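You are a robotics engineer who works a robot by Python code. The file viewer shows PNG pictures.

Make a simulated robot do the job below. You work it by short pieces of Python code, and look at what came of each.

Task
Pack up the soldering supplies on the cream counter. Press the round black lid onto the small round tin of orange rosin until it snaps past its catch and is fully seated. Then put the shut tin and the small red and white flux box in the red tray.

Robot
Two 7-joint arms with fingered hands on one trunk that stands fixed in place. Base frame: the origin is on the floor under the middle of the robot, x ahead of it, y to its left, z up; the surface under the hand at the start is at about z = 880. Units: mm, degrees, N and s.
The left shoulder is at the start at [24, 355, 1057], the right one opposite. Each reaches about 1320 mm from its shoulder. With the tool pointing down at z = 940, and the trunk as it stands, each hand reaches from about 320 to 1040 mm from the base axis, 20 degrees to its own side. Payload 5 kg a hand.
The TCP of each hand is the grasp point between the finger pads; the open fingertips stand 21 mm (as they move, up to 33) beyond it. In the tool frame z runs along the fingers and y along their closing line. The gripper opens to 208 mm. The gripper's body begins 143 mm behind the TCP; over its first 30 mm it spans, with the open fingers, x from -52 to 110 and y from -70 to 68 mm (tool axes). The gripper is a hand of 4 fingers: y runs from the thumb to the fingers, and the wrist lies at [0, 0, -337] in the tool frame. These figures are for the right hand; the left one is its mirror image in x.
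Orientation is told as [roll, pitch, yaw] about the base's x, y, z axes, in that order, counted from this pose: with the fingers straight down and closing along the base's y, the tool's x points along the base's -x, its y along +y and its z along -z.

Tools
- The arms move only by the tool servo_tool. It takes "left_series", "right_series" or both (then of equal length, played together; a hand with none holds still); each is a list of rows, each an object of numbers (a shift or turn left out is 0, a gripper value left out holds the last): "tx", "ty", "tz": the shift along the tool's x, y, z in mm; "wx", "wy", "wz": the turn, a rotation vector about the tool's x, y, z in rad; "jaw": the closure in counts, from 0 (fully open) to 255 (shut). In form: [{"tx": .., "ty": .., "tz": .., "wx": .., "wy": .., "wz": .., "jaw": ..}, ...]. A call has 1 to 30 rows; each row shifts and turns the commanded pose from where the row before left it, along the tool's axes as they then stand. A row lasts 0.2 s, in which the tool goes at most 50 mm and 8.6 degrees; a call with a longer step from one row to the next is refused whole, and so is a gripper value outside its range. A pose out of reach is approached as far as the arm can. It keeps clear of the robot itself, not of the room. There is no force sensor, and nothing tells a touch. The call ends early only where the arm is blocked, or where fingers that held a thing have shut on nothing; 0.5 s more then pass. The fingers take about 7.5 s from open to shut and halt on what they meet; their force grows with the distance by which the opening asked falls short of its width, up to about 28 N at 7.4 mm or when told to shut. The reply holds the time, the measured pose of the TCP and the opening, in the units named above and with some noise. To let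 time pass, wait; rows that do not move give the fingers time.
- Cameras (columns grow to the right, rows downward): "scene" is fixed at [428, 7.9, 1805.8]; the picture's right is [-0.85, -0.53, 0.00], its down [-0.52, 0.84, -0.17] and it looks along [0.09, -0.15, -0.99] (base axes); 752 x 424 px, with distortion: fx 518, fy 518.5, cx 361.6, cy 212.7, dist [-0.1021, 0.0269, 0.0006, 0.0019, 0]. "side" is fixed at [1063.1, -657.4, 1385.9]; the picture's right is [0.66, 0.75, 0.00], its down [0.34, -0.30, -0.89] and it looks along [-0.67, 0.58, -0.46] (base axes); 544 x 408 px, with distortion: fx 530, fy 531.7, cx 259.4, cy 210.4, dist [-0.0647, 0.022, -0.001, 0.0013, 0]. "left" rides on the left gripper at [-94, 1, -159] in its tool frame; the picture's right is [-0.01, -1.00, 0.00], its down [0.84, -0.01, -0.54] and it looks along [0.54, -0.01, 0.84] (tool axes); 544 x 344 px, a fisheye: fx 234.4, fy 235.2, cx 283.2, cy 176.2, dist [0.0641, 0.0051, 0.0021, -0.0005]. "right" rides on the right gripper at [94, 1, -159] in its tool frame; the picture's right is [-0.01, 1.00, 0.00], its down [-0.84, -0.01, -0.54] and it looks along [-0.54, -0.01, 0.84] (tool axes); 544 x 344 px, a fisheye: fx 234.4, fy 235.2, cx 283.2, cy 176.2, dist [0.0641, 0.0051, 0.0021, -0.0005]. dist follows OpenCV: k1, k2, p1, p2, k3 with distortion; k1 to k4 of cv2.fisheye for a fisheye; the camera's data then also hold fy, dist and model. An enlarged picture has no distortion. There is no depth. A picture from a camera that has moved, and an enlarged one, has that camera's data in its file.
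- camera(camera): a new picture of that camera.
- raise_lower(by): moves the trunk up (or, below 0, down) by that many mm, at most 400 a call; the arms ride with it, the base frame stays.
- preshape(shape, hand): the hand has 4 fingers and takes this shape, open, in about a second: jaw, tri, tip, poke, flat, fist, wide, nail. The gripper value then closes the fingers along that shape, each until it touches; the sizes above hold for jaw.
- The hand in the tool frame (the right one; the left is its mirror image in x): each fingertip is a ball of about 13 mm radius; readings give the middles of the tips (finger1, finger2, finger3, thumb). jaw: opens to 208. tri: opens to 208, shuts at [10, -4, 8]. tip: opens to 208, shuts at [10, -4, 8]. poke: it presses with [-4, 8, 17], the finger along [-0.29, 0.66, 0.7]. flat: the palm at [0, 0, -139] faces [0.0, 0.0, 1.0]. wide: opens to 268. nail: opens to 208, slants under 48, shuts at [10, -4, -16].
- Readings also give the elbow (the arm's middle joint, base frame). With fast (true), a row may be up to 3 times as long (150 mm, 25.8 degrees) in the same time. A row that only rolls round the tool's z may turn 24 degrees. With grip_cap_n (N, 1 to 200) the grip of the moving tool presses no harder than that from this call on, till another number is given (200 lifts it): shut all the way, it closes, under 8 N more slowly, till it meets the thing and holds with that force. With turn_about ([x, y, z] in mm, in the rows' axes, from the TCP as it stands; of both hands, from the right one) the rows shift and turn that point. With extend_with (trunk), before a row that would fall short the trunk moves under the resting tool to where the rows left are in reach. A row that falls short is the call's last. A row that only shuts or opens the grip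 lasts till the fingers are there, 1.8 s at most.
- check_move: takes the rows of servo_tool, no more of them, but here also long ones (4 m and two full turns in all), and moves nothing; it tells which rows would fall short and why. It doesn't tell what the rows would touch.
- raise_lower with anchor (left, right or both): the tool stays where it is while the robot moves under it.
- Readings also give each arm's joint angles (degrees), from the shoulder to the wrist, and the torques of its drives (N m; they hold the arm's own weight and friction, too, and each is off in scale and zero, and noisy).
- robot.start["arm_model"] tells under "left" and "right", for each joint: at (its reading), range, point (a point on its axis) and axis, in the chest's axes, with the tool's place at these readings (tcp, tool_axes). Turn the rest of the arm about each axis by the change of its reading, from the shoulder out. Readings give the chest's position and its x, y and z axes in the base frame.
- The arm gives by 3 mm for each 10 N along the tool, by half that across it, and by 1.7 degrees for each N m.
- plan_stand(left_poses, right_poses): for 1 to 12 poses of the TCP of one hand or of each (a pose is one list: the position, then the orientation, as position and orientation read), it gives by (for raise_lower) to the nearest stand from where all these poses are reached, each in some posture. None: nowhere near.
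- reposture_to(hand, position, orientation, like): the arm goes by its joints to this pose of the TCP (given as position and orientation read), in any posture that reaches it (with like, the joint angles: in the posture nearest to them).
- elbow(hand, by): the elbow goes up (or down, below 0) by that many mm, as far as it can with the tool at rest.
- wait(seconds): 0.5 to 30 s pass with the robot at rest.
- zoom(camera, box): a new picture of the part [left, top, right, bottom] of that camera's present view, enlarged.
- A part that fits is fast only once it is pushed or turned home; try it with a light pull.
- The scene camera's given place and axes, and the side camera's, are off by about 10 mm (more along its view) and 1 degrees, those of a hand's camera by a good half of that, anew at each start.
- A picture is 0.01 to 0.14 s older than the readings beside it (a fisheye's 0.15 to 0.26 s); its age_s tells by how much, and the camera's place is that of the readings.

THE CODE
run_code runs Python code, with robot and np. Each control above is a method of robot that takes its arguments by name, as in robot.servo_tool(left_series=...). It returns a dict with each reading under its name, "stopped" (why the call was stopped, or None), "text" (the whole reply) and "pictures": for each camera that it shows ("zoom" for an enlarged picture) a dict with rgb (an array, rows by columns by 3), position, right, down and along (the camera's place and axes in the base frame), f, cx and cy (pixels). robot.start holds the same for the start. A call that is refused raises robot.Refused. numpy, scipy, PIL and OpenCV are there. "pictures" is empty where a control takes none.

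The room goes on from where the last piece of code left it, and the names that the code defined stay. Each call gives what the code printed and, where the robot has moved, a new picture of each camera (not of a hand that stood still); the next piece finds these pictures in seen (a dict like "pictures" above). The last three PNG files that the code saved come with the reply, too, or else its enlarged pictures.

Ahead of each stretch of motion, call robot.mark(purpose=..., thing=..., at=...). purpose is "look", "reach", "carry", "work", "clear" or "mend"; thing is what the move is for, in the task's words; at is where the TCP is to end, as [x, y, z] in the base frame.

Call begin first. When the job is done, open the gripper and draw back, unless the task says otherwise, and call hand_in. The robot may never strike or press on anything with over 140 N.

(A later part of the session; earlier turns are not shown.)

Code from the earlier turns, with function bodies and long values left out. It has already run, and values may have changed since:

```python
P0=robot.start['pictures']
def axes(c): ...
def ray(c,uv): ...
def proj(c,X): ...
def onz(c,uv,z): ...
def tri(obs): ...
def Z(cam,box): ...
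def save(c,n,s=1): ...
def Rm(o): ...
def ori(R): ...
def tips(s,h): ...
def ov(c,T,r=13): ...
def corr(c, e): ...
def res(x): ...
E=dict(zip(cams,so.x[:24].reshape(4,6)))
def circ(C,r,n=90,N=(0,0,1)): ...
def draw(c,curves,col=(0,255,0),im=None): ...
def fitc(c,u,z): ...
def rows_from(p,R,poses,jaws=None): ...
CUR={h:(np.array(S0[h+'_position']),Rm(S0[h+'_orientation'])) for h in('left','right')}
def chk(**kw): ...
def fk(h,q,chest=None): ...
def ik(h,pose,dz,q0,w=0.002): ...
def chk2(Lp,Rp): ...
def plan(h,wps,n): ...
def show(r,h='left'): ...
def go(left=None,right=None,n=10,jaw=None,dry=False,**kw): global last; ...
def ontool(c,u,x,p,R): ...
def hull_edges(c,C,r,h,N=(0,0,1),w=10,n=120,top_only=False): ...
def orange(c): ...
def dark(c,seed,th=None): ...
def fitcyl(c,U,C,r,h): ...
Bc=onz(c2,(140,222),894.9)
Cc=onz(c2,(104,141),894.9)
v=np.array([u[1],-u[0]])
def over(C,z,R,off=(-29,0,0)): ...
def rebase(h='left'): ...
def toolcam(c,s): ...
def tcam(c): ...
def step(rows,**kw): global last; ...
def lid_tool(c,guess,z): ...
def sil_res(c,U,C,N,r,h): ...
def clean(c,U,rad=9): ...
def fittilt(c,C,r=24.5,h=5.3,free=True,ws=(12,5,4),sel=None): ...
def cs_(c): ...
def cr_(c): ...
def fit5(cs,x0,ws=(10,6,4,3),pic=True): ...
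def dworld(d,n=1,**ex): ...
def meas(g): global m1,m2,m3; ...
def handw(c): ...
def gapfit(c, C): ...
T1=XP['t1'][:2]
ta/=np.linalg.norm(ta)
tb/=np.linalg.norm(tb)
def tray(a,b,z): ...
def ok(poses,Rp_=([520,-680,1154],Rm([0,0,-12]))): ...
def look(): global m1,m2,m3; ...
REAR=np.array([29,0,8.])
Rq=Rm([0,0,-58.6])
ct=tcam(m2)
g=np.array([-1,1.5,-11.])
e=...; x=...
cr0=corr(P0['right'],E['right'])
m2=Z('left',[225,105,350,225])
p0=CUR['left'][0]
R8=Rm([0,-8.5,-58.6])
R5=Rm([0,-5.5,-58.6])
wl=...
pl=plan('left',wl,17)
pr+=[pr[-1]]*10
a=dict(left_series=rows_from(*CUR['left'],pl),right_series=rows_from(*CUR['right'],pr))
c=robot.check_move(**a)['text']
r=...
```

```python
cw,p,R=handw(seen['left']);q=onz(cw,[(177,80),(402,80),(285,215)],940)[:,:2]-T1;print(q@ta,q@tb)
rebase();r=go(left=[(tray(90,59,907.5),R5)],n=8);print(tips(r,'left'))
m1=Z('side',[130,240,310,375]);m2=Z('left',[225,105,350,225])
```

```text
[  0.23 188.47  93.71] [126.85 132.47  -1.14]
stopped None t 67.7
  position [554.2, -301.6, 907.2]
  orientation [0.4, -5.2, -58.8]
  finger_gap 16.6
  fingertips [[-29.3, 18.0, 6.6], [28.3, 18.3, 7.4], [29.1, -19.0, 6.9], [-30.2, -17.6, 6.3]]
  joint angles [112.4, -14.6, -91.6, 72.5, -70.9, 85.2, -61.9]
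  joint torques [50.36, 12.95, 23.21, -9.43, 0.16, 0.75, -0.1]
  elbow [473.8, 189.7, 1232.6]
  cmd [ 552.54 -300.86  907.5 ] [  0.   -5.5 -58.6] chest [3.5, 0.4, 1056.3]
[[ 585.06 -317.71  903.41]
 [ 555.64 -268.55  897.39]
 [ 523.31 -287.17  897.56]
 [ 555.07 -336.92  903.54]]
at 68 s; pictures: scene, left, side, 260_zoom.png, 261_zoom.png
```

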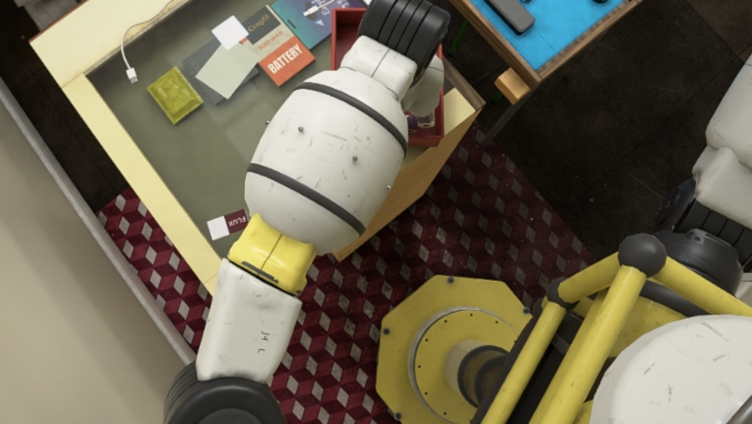

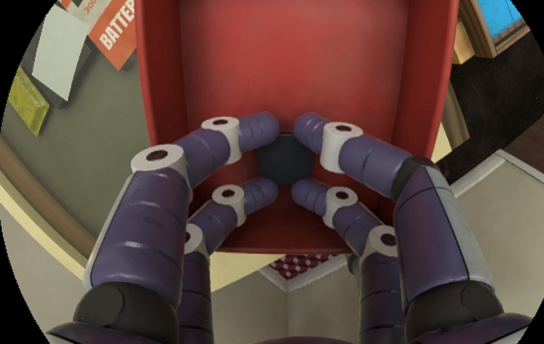

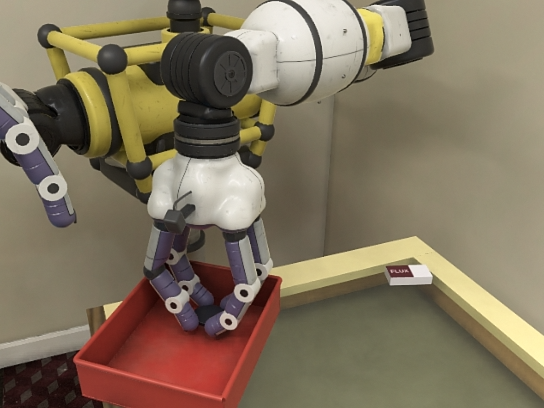

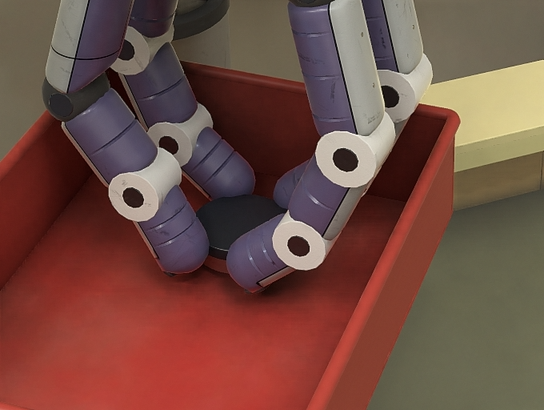

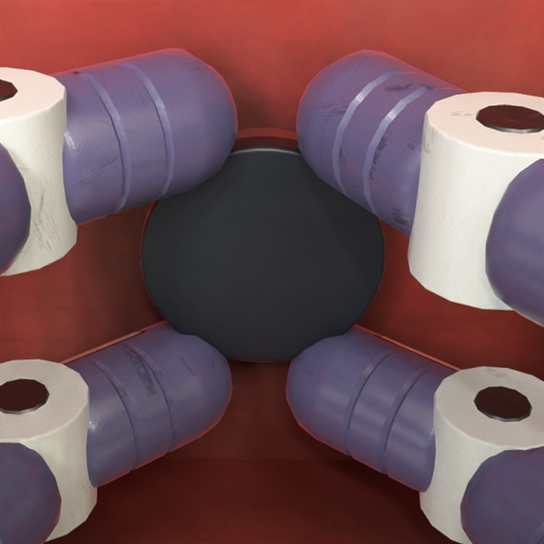

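```python
k2=Z('side',[370,245,450,305])
print(onz(cs_(k2),(140,222),894.9))
YB=np.degrees(np.arctan2(v[1],v[0]));print(YB)
BOX=np.r_[(Bc[:2]+Cc[:2])/2+34.75*v,887];print(BOX)
Rb=Rm([0,-26,YB]);Rbt=Rm([0,-26,-58.6])
ps=[(tray(90,59,980),R8),(over(BOX,960,Rb,REAR),Rb),(over(BOX,896,Rb,REAR),Rb),(over(BOX,975,Rb,REAR),Rb),(over(tray(94,127,0),980,Rbt,REAR),Rbt),(over(tray(94,127,0),899,Rbt,REAR),Rbt)]
print(robot.check_move(left_series=rows_from(*CUR['left'],ps))['text'])
```

```text
[668.92 -20.88 894.9 ]
50.86711860404972
[677.23  17.15 887.  ]
every row is in reach
left fingertips at the last pose, as now bent (base frame): [[628.0, -397.0, 925.0], [601.0, -353.0, 900.0], [570.0, -372.0, 899.0], [598.0, -417.0, 925.0]]
at 68 s; pictures: scene, side, 263_zoom.png
```

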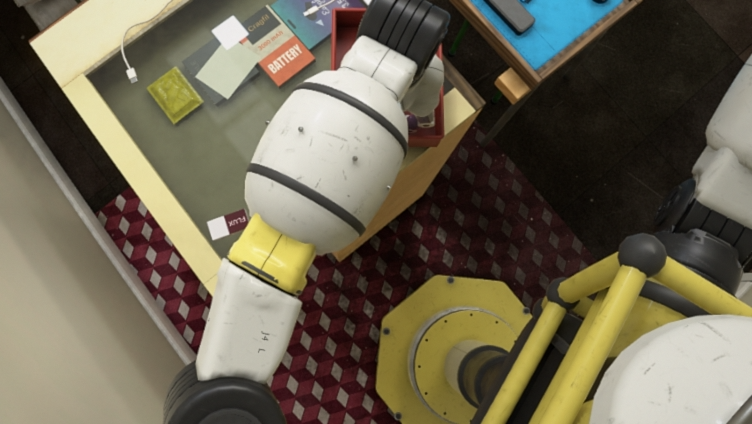

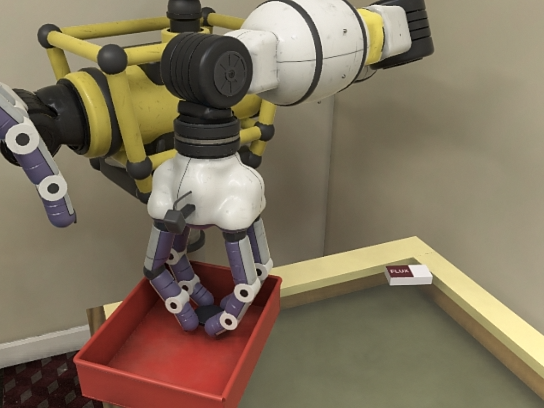

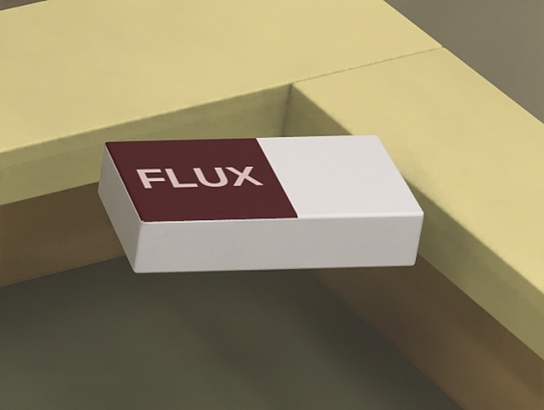

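```python
cn=onz(cs_(k2),[(140,222),(104,141),(378,135),(423,213)],894.9);BOX=cn.mean(0);vv=(cn[2]+cn[3]-cn[0]-cn[1])[:2];YB=np.degrees(np.arctan2(vv[1],vv[0]));print(cn,BOX,YB)
Rb=Rm([0,-26,YB])
robot.mark(purpose='clear',thing='shut tin of rosin',at=tray(90,59,975).tolist())
r=step([{'tz':.8},{'jaw':212}],grip_cap_n=200)
if r['left_finger_gap']>26:
    rebase()
    robot.mark(purpose='reach',thing='flux box',at=over(BOX,896,Rb,REAR).tolist())
    Rm1=Rm([0,-18,-15]);Rm2=Rm([0,-25,YB-8])
    wl=[(tray(90,59,950),Rm([0,-7.5,-58.6])),(tray(88,57,985),Rm([0,-9,-58])),(np.array([625,-150,1015]),Rm1),(over(BOX+[-3,-8,0],945,Rm2,REAR),Rm2),(over(BOX,917,Rb,REAR),Rb)]
    r=go(left=wl,n=30,jaw=[None]*11+[193]+[None]*18);print(tips(r,'left'))
    m1=Z('side',[360,225,470,308]); m2=Z('left',[215,135,355,250]); m3=Z('scene',[360,85,420,135])
```

```text
[[668.92 -20.88 894.9 ]
 [641.68   1.28 894.9 ]
 [685.11  56.13 894.9 ]
 [711.66  34.75 894.9 ]] [676.84  17.82 894.9 ] 52.049025108069465
stopped None t 69.2
  position [554.3, -300.6, 908.7]
  orientation [0.4, -5.0, -58.8]
  finger_gap 36.9
  fingertips [[-29.3, 29.7, 7.8], [29.0, 34.1, 7.9], [29.0, -33.4, 7.9], [-29.5, -30.2, 8.5]]
  joint angles [112.4, -14.8, -91.6, 72.0, -70.7, 85.6, -62.2]
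  joint torques [47.36, 10.31, 22.64, -8.86, 0.19, 0.44, 0.06]
  elbow [475.5, 188.1, 1233.7]
  cmd [ 552.57 -300.93  906.7 ] [  0.   -5.5 -58.6] chest [3.4, 0.4, 1056.4]
stopped None t 75.7
  position [691.1, 35.1, 932.3]
  orientation [-0.3, -25.6, 52.0]
  finger_gap 49.7
  fingertips [[-28.8, 38.4, 8.1], [28.9, 37.7, 8.3], [29.6, -37.4, 8.3], [-28.9, -38.3, 8.7]]
  joint angles [126.8, 3.7, -112.1, 90.5, -73.2, 89.6, 39.2]
  joint torques [55.08, 12.39, 20.69, -15.04, -1.42, 2.6, -0.17]
  elbow [444.4, 352.6, 1345.7]
  cmd [690.72  35.61 936.9 ] [ -0.   -26.    52.05] chest [4.8, -0.3, 1057.1]
[[679.07  82.01 937.26]
 [647.64  40.64 912.15]
 [706.33  -6.23 912.2 ]
 [739.62  34.92 937.12]]
at 76 s; pictures: scene, left, side, 269_zoom.png, 270_zoom.png, 271_zoom.png
```

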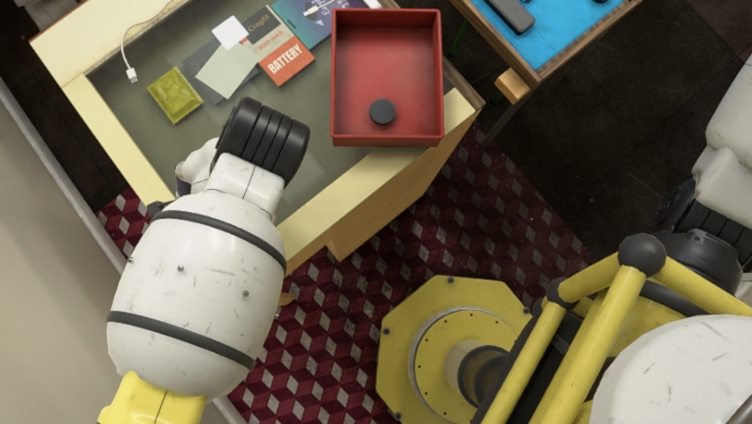

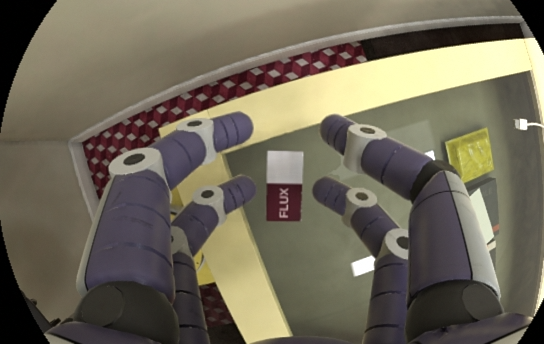

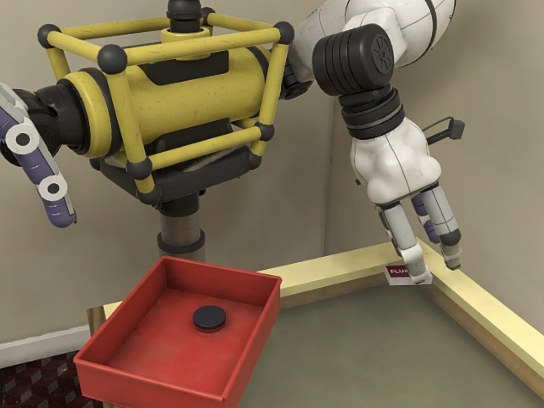

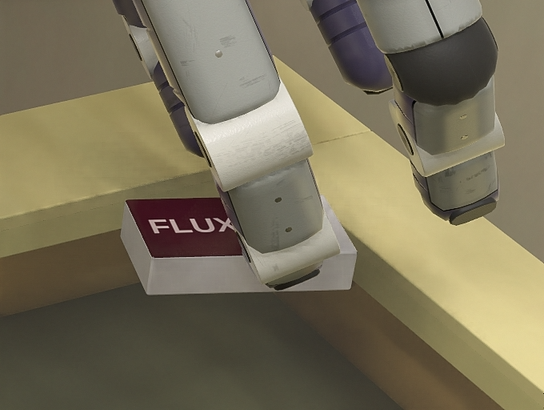

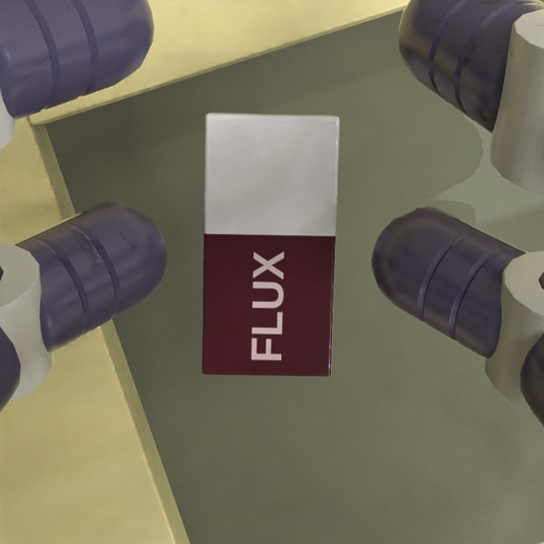

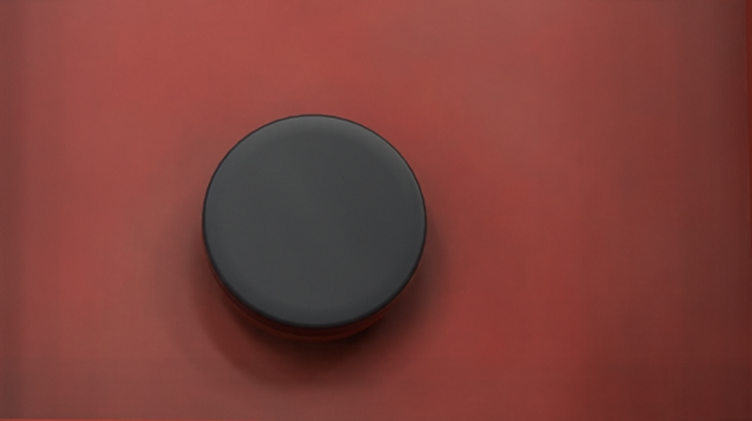

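```python
cw,p,R=handw(m2);b=onz(cw,[(113,256),(425,261)],912.2).mean(0);q=onz(cw,[(206,114),(339,116),(330,376),(202,374)],894.9);print(b,q.mean(0),np.linalg.norm(q[0]-q[3]))
d=np.clip(q.mean(0)-b,-3,3)
r=step(dworld([d[0],d[1],-11],2)+dworld([0,0,-3.7],1)+dworld([0,0,-2],1));print(tips(r,'left'))
m1=Z('side',[375,245,455,305]);save(ov(cs_(m1),tips(r,'left')),'a.png',1.5)
```

```text
[677.83  16.63 912.2 ] [677.92  16.27 894.9 ] 68.99577057438216
stopped None t 76.9
  position [690.8, 33.8, 917.8]
  orientation [-0.1, -25.7, 51.9]
  finger_gap 49.4
  fingertips [[-28.8, 38.4, 8.1], [29.3, 36.8, 7.8], [29.6, -37.4, 8.3], [-28.9, -38.3, 8.7]]
  joint angles [126.5, 3.3, -113.2, 91.0, -73.4, 88.3, 39.7]
  joint torques [51.51, 10.55, 18.41, -14.28, -1.29, 2.55, -0.29]
  elbow [446.9, 351.1, 1343.0]
  cmd [690.81  35.24 920.2 ] [ -0.   -26.    52.05] chest [4.7, -0.1, 1056.6]
[[678.79  80.69 922.93]
 [647.67  38.41 898.01]
 [705.99  -7.46 897.54]
 [739.33  33.6  922.55]]
at 77 s; pictures: scene, left, side, a.png
```

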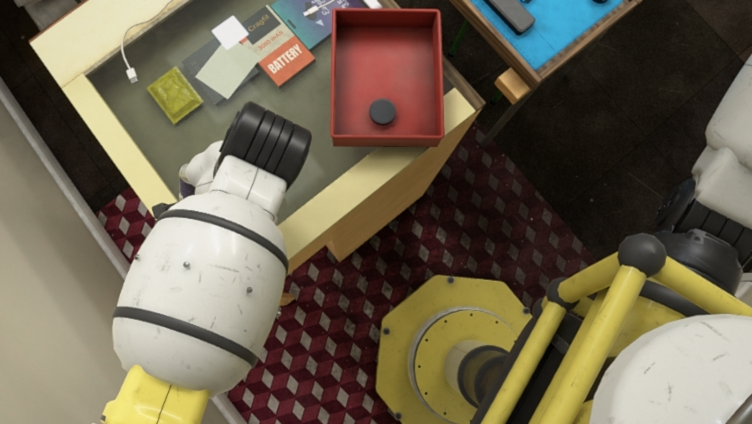

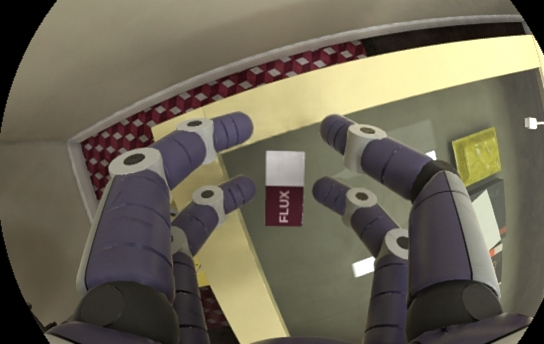

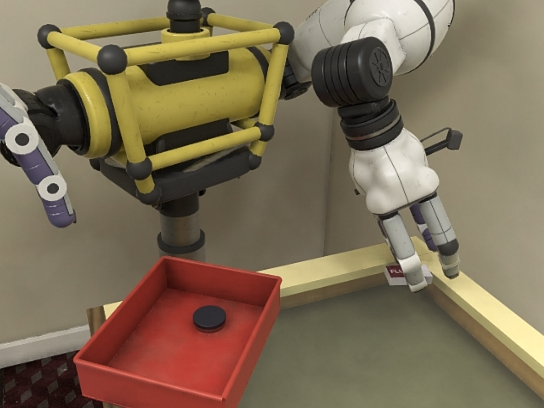

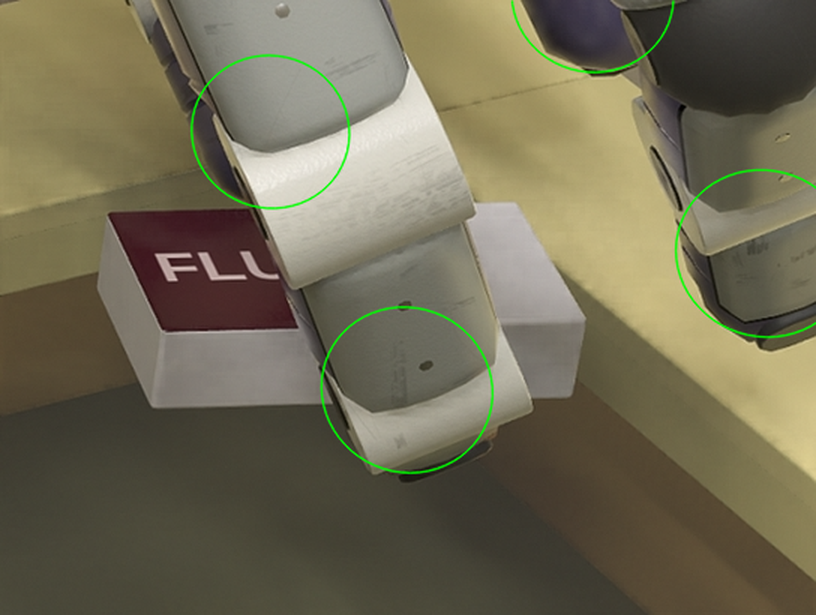

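```python
r=step([{'jaw':228},{}],grip_cap_n=9);print(tips(r,'left'))
g1=Z('left',[215,135,355,250])
```

```text
stopped None t 78.0
  position [690.6, 33.6, 917.5]
  orientation [-0.4, -25.5, 52.1]
  finger_gap 24.4
  fingertips [[-29.4, 16.9, 4.3], [29.6, 28.0, 8.8], [28.9, -27.5, 7.9], [-29.1, -17.0, 5.6]]
  joint angles [126.5, 3.4, -113.2, 91.1, -73.4, 88.2, 39.8]
  joint torques [51.59, 10.06, 18.83, -13.79, -1.08, 2.38, -0.24]
  elbow [446.9, 351.1, 1343.0]
  cmd [690.81  35.24 920.2 ] [ -0.   -26.    52.05] chest [4.7, -0.2, 1056.6]
[[694.76  66.4  926.17]
 [654.52  32.74 896.64]
 [698.36  -1.29 898.1 ]
 [721.63  45.72 925.08]]
at 78 s; pictures: scene, left, side, 277_zoom.png
```

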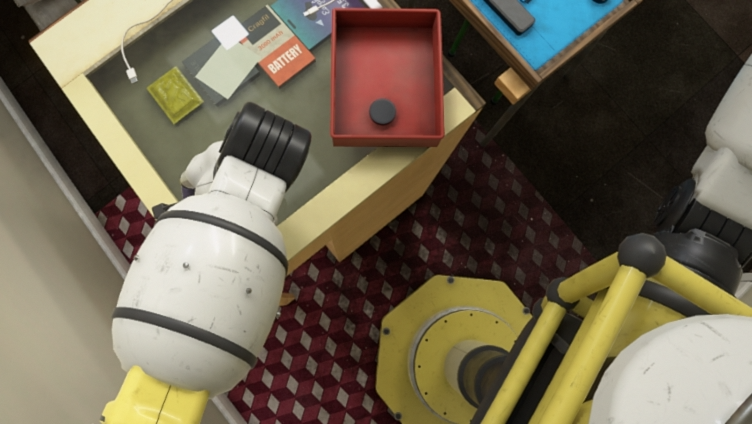

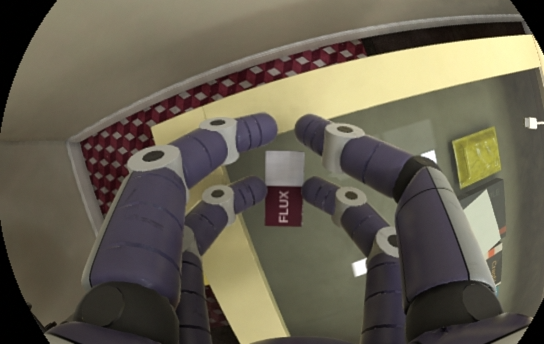

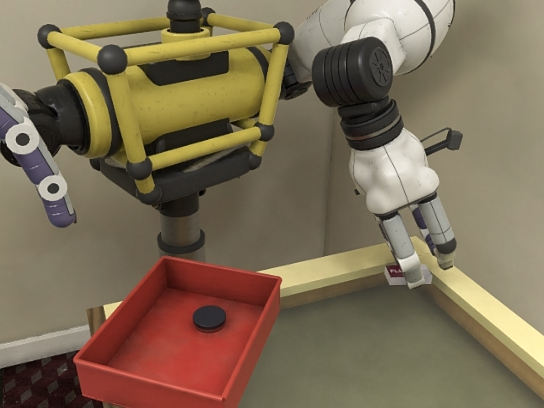

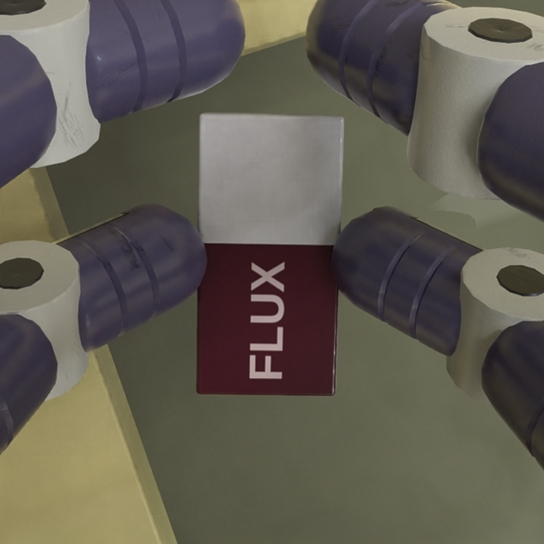

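```python
robot.mark(purpose='carry',thing='flux box',at=over(tray(94,129,0),901,Rbt,REAR).tolist())
r=step(dworld([0,0,5],1)+dworld([0,0,15],2));print(tips(r,'left'))
g2=Z('left',[215,135,355,250]);m1=Z('side',[375,235,455,295])
```

```text
stopped None t 79.0
  position [690.3, 32.9, 936.0]
  orientation [-0.4, -25.4, 52.2]
  finger_gap 24.4
  fingertips [[-28.8, 15.6, 4.7], [29.6, 28.0, 8.8], [28.9, -27.5, 7.9], [-29.1, -17.0, 5.6]]
  joint angles [127.3, 3.5, -112.3, 90.2, -72.7, 89.4, 38.8]
  joint torques [53.71, 10.15, 21.05, -15.61, -1.41, 2.52, -0.02]
  elbow [444.1, 351.6, 1347.1]
  cmd [690.81  35.24 940.2 ] [ -0.   -26.    52.05] chest [4.6, -0.2, 1056.6]
[[695.21  64.63 944.01]
 [654.2   31.94 915.18]
 [698.1   -2.   916.64]
 [721.32  45.09 943.53]]
at 79 s; pictures: scene, left, side, 280_zoom.png, 281_zoom.png
```

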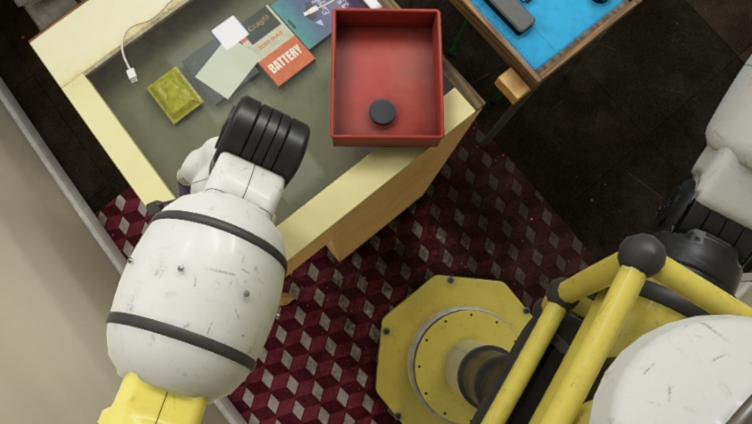

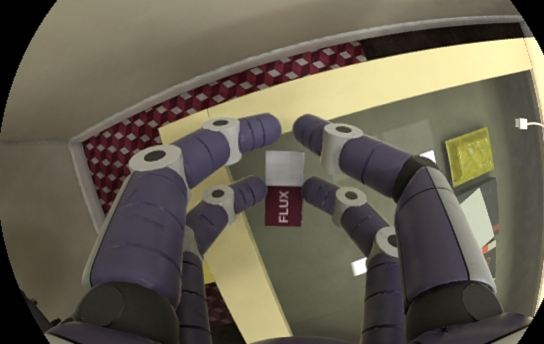

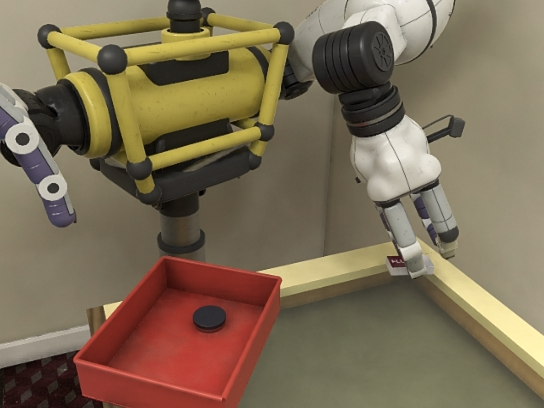

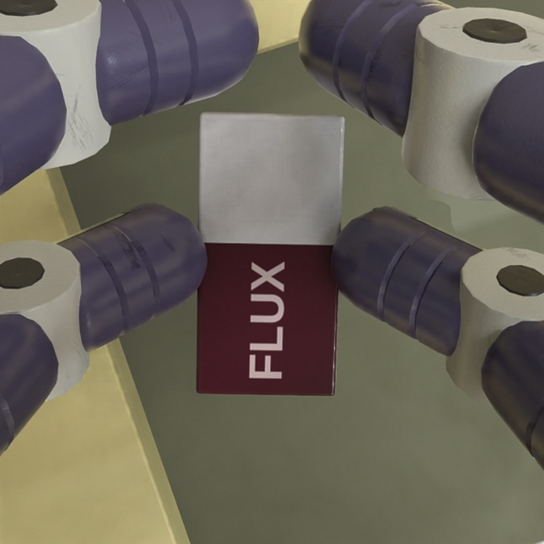

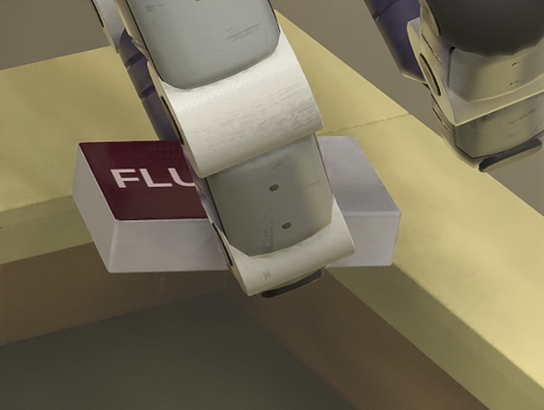

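```python
q=onz(corr(m3,E['scene']),(314,220),896.5)[:2]-T1;print('tin in tray',q@ta,q@tb)
rebase();Ra1=Rm([0,-26,YB-10]);Ra2=Rm([0,-26,-15]);Ra3=Rm([0,-26,-54]);TB=tray(94,130,0)
wl=[(over(BOX+[-5,-18,0],958,Ra1,REAR),Ra1),(over([632,-150],992,Ra2,REAR),Ra2),(over(TB+[5,22,0],980,Ra3,REAR),Ra3),(over(TB,950,Rbt,REAR),Rbt),(over(TB,920,Rbt,REAR),Rbt)]
r=go(left=wl,n=30);print(tips(r,'left'));q=tips(r,'left')[1:3].mean(0)[:2]-T1;print(q@ta,q@tb)
g2=Z('left',[215,135,355,250]);m1=Z('side',[100,250,300,400])
```

```text
tin in tray 87.88582929684642 60.57851950198184
stopped None t 85.2
  position [599.5, -382.6, 936.8]
  orientation [0.5, -25.9, -58.7]
  finger_gap 24.3
  fingertips [[-28.9, 15.8, 3.0], [29.6, 28.0, 8.8], [28.9, -27.5, 7.9], [-29.1, -17.0, 5.6]]
  joint angles [112.8, -12.1, -91.7, 77.6, -82.1, 66.8, -56.3]
  joint torques [53.0, 13.35, 25.85, -11.68, -0.76, -0.74, -0.14]
  elbow [479.6, 208.3, 1237.5]
  cmd [ 598.05 -382.68  939.9 ] [  0.  -26.  -58.6] chest [4.7, -0.2, 1056.7]
[[ 627.18 -397.66  946.85]
 [ 611.6  -348.46  916.17]
 [ 564.4  -377.67  916.85]
 [ 599.92 -415.92  944.34]]
91.86220493374974 130.22003118586952
at 85 s; pictures: scene, left, side, 285_zoom.png, 286_zoom.png
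```

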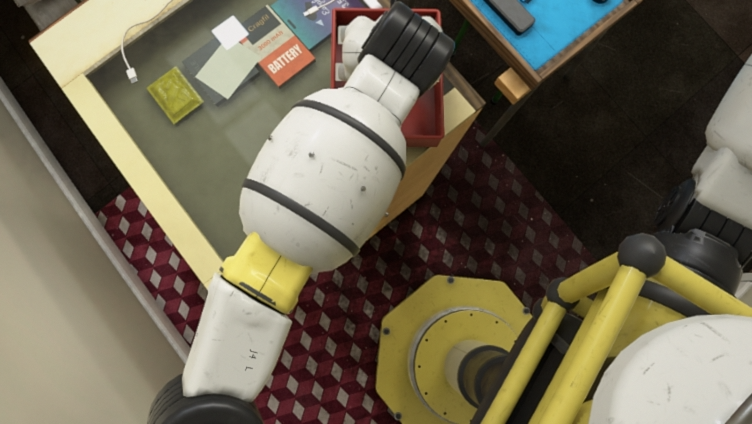

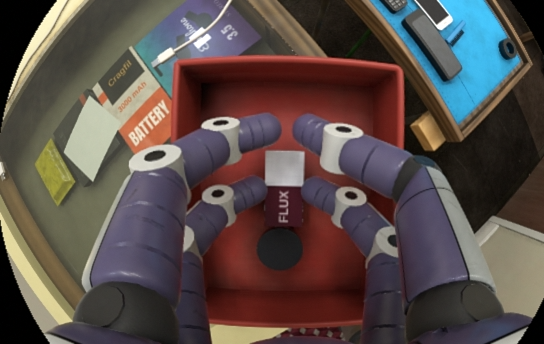

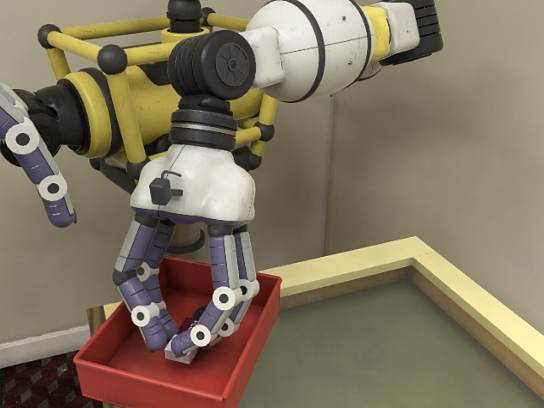

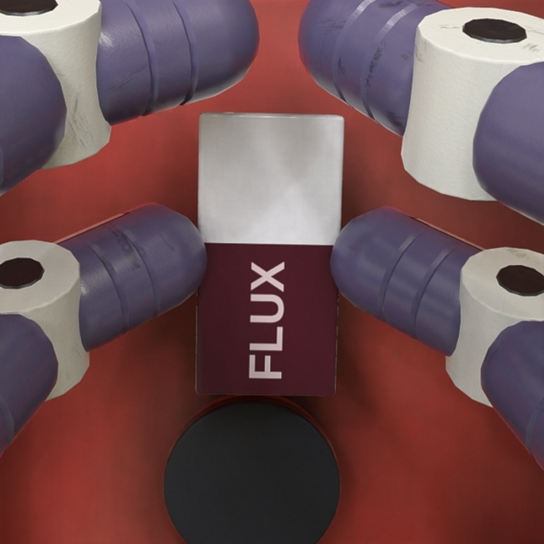

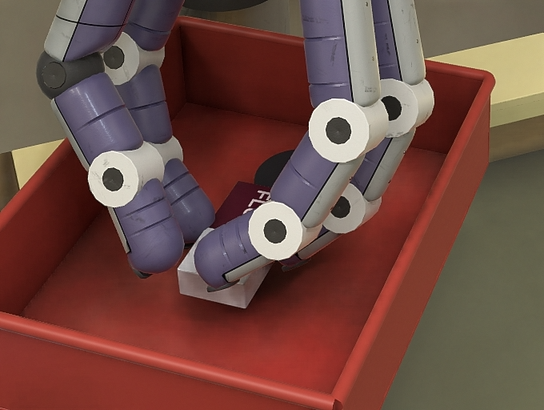

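```python
cw,p,R=handw(g2);e1=onz(cw,(260,395),914);e2=onz(cw,(255,402),896.5);gap=(e1-e2)[:2]@tb;print('gap to tin',gap)
d=2*ta+max(0,8-gap)*tb
r=step(dworld([d[0],d[1],-11],2)+dworld([0,0,-3.4],1)+dworld([0,0,-1.8],1));print(tips(r,'left'))
robot.mark(purpose='clear',thing='flux box',at=[640,-130,1100])
r=step([{'jaw':203}],grip_cap_n=200)
g2=Z('left',[215,135,355,250])
```

```text
gap to tin 7.999493566881057
stopped None t 86.4
  position [596.7, -381.9, 921.3]
  orientation [0.5, -25.8, -58.7]
  finger_gap 24.3
  fingertips [[-28.9, 15.8, 3.0], [29.6, 28.0, 8.8], [28.9, -27.5, 7.9], [-29.1, -17.0, 5.6]]
  joint angles [112.1, -12.2, -92.5, 78.6, -83.0, 65.9, -55.3]
  joint torques [53.13, 13.51, 26.31, -11.54, -0.73, -0.46, -0.14]
  elbow [482.3, 211.9, 1233.9]
  cmd [ 596.35 -383.73  923.7 ] [  0.  -26.  -58.6] chest [4.8, -0.2, 1056.7]
[[ 624.39 -396.97  931.3 ]
 [ 608.78 -347.72  900.71]
 [ 561.59 -376.95  901.39]
 [ 597.13 -415.23  928.79]]
stopped None t 87.3
  position [596.7, -381.9, 921.6]
  orientation [0.5, -25.8, -58.7]
  finger_gap 41.3
  fingertips [[-28.6, 34.5, 8.9], [28.8, 33.8, 7.9], [29.5, -35.1, 8.3], [-29.0, -33.3, 9.1]]
  joint angles [112.1, -12.2, -92.5, 78.6, -83.0, 65.9, -55.4]
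  joint torques [51.96, 12.88, 24.8, -10.21, -0.76, -0.5, -0.02]
  elbow [482.3, 211.9, 1233.9]
  cmd [ 596.35 -383.73  923.7 ] [  0.  -26.  -58.6] chest [4.7, -0.2, 1056.7]
at 87 s; pictures: scene, left, side, 290_zoom.png
```

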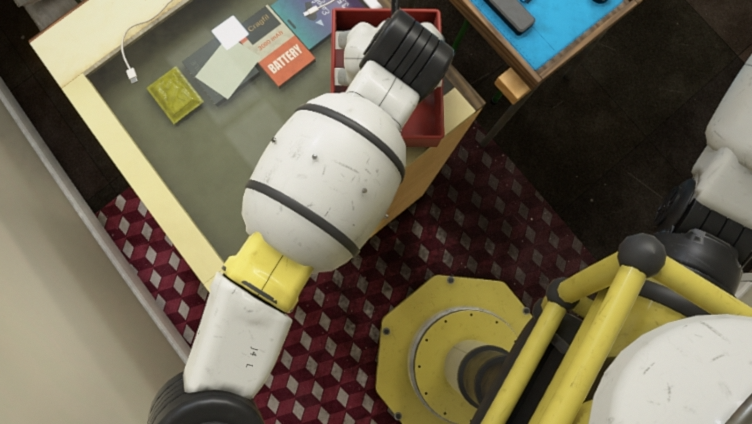

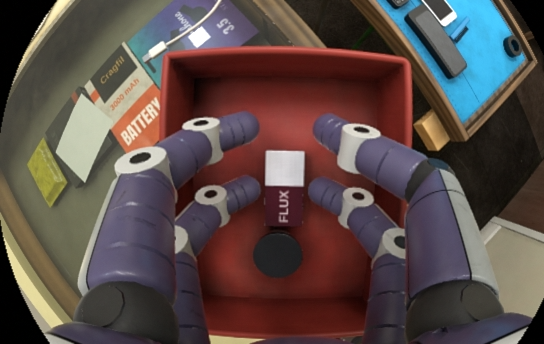

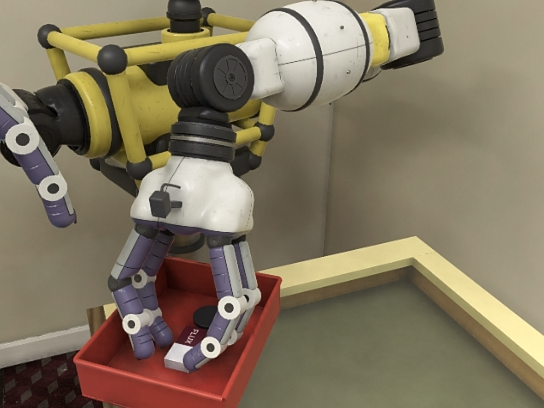

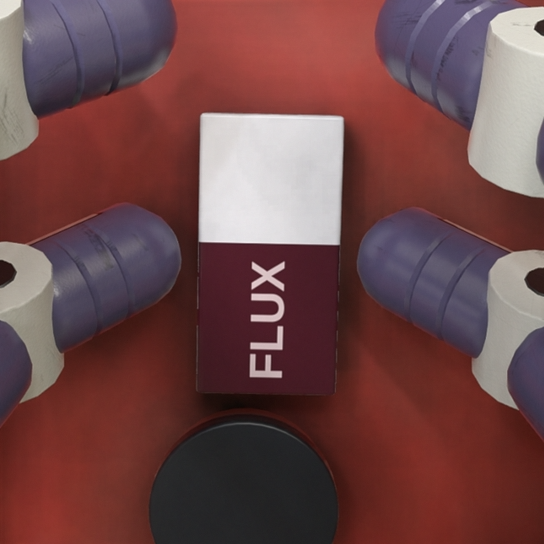

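```python
rebase();p0=CUR['left'][0];end=np.array([670,-130,1100.])
robot.mark(purpose='clear',thing='flux box',at=end.tolist())
r=go(left=[(p0+np.r_[-12*tb,60],Rbt),(p0+np.r_[-35*tb,110]+[12,8,0],Rm([0,-25,-58.6])),(end,Rm([0,-8,-58.6]))],n=20,jaw=[None]*8+[90]+[None]*11)
f1=Z('side',[140,285,260,375]);f2=Z('scene',[320,0,460,150]);f3=Z('side',[178,295,242,343])
P=tray(87.9,60.6,882.6);gapfit(cs_(f3),P)
save(np.vstack([P0['scene']['rgb'],robot.camera(camera='scene')['pictures']['scene']['rgb']]),'cmp.png');save(f1,'f1.png',1.4);save(f3,'f3.png')
```

```text
stopped None t 91.8
  position [670.0, -130.5, 1099.2]
  orientation [-0.2, -8.3, -58.9]
  finger_gap 131.9
  fingertips [[-30.1, 80.3, 7.7], [29.6, 79.9, 8.2], [29.6, -79.5, 8.9], [-29.1, -80.0, 8.4]]
  joint angles [119.1, 1.2, -85.4, 68.4, -66.4, 96.3, -77.6]
  joint torques [57.18, 10.19, 21.87, -10.08, 0.11, 0.56, -0.05]
  elbow [473.7, 329.6, 1305.3]
  cmd [ 670. -130. 1100.] [  0.   -8.  -58.6] chest [4.7, -0.3, 1057.6]
tin [ 555.57 -300.94] overall height 13.66 side offset [-0.7 -1. ] tilt [ 0.16 -0.42] 0.024
at 92 s; pictures: scene, left, side, cmp.png, f1.png, f3.png
```

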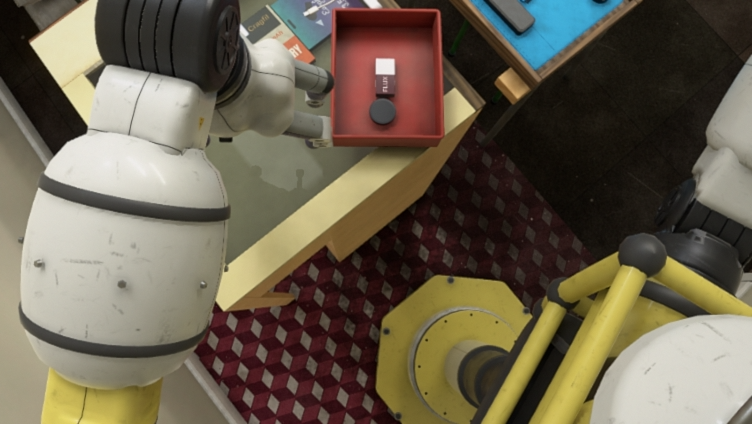

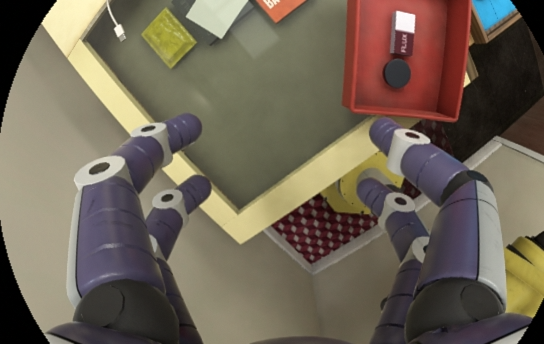

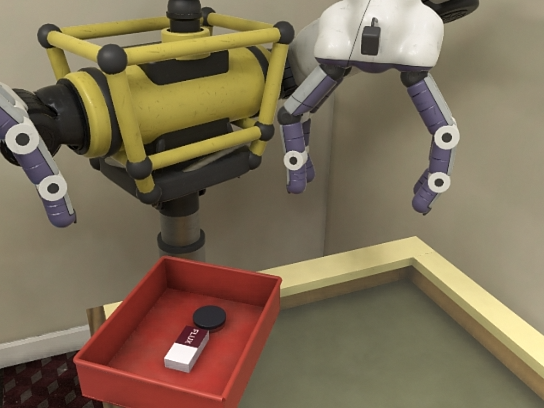

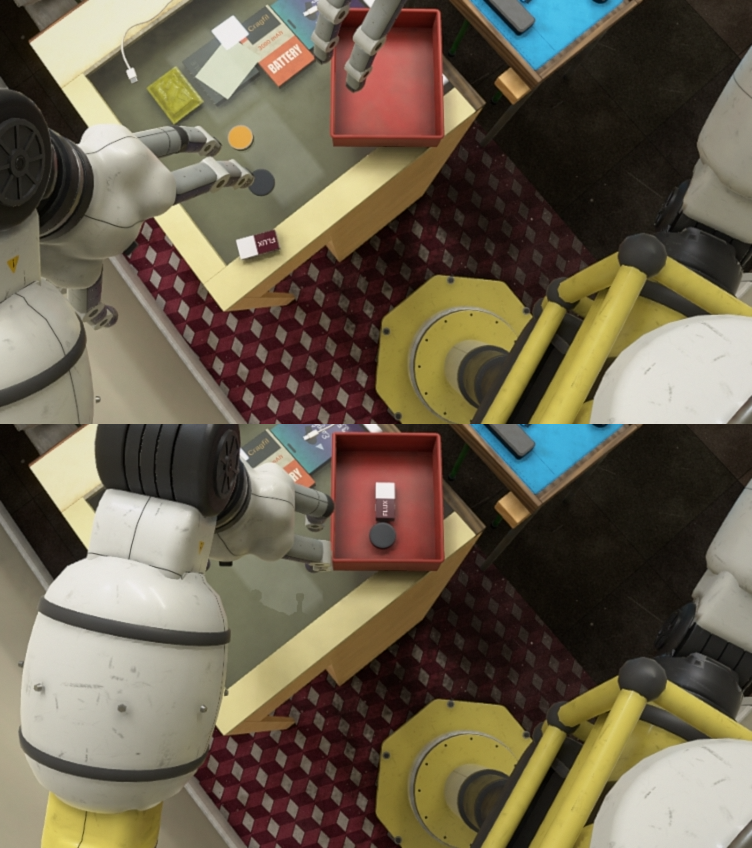

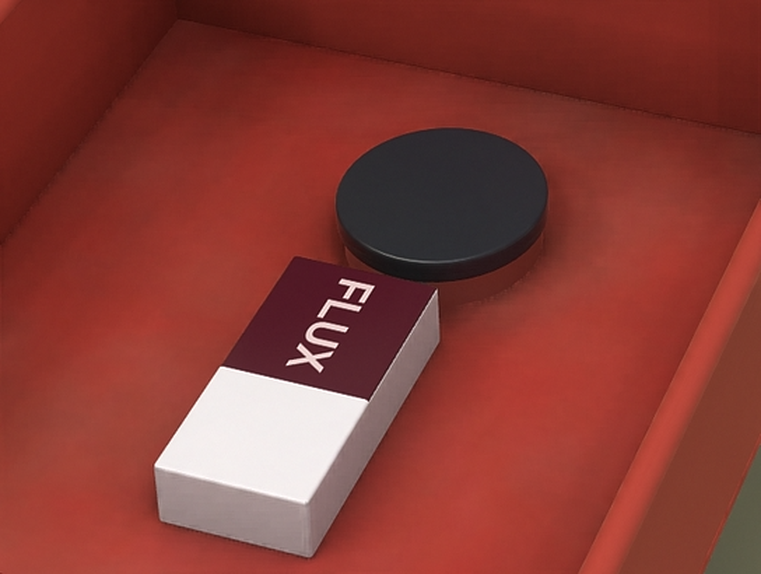

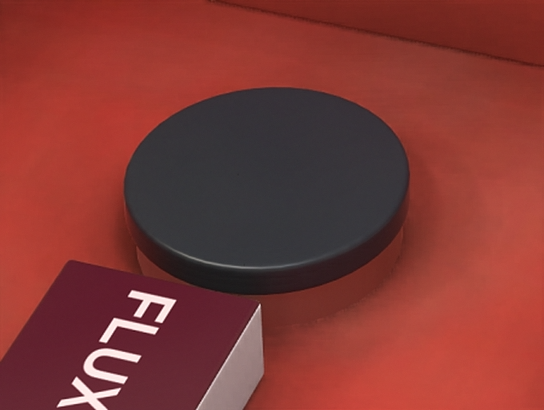

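Request:
hand_in()

```text
Handed in.
```

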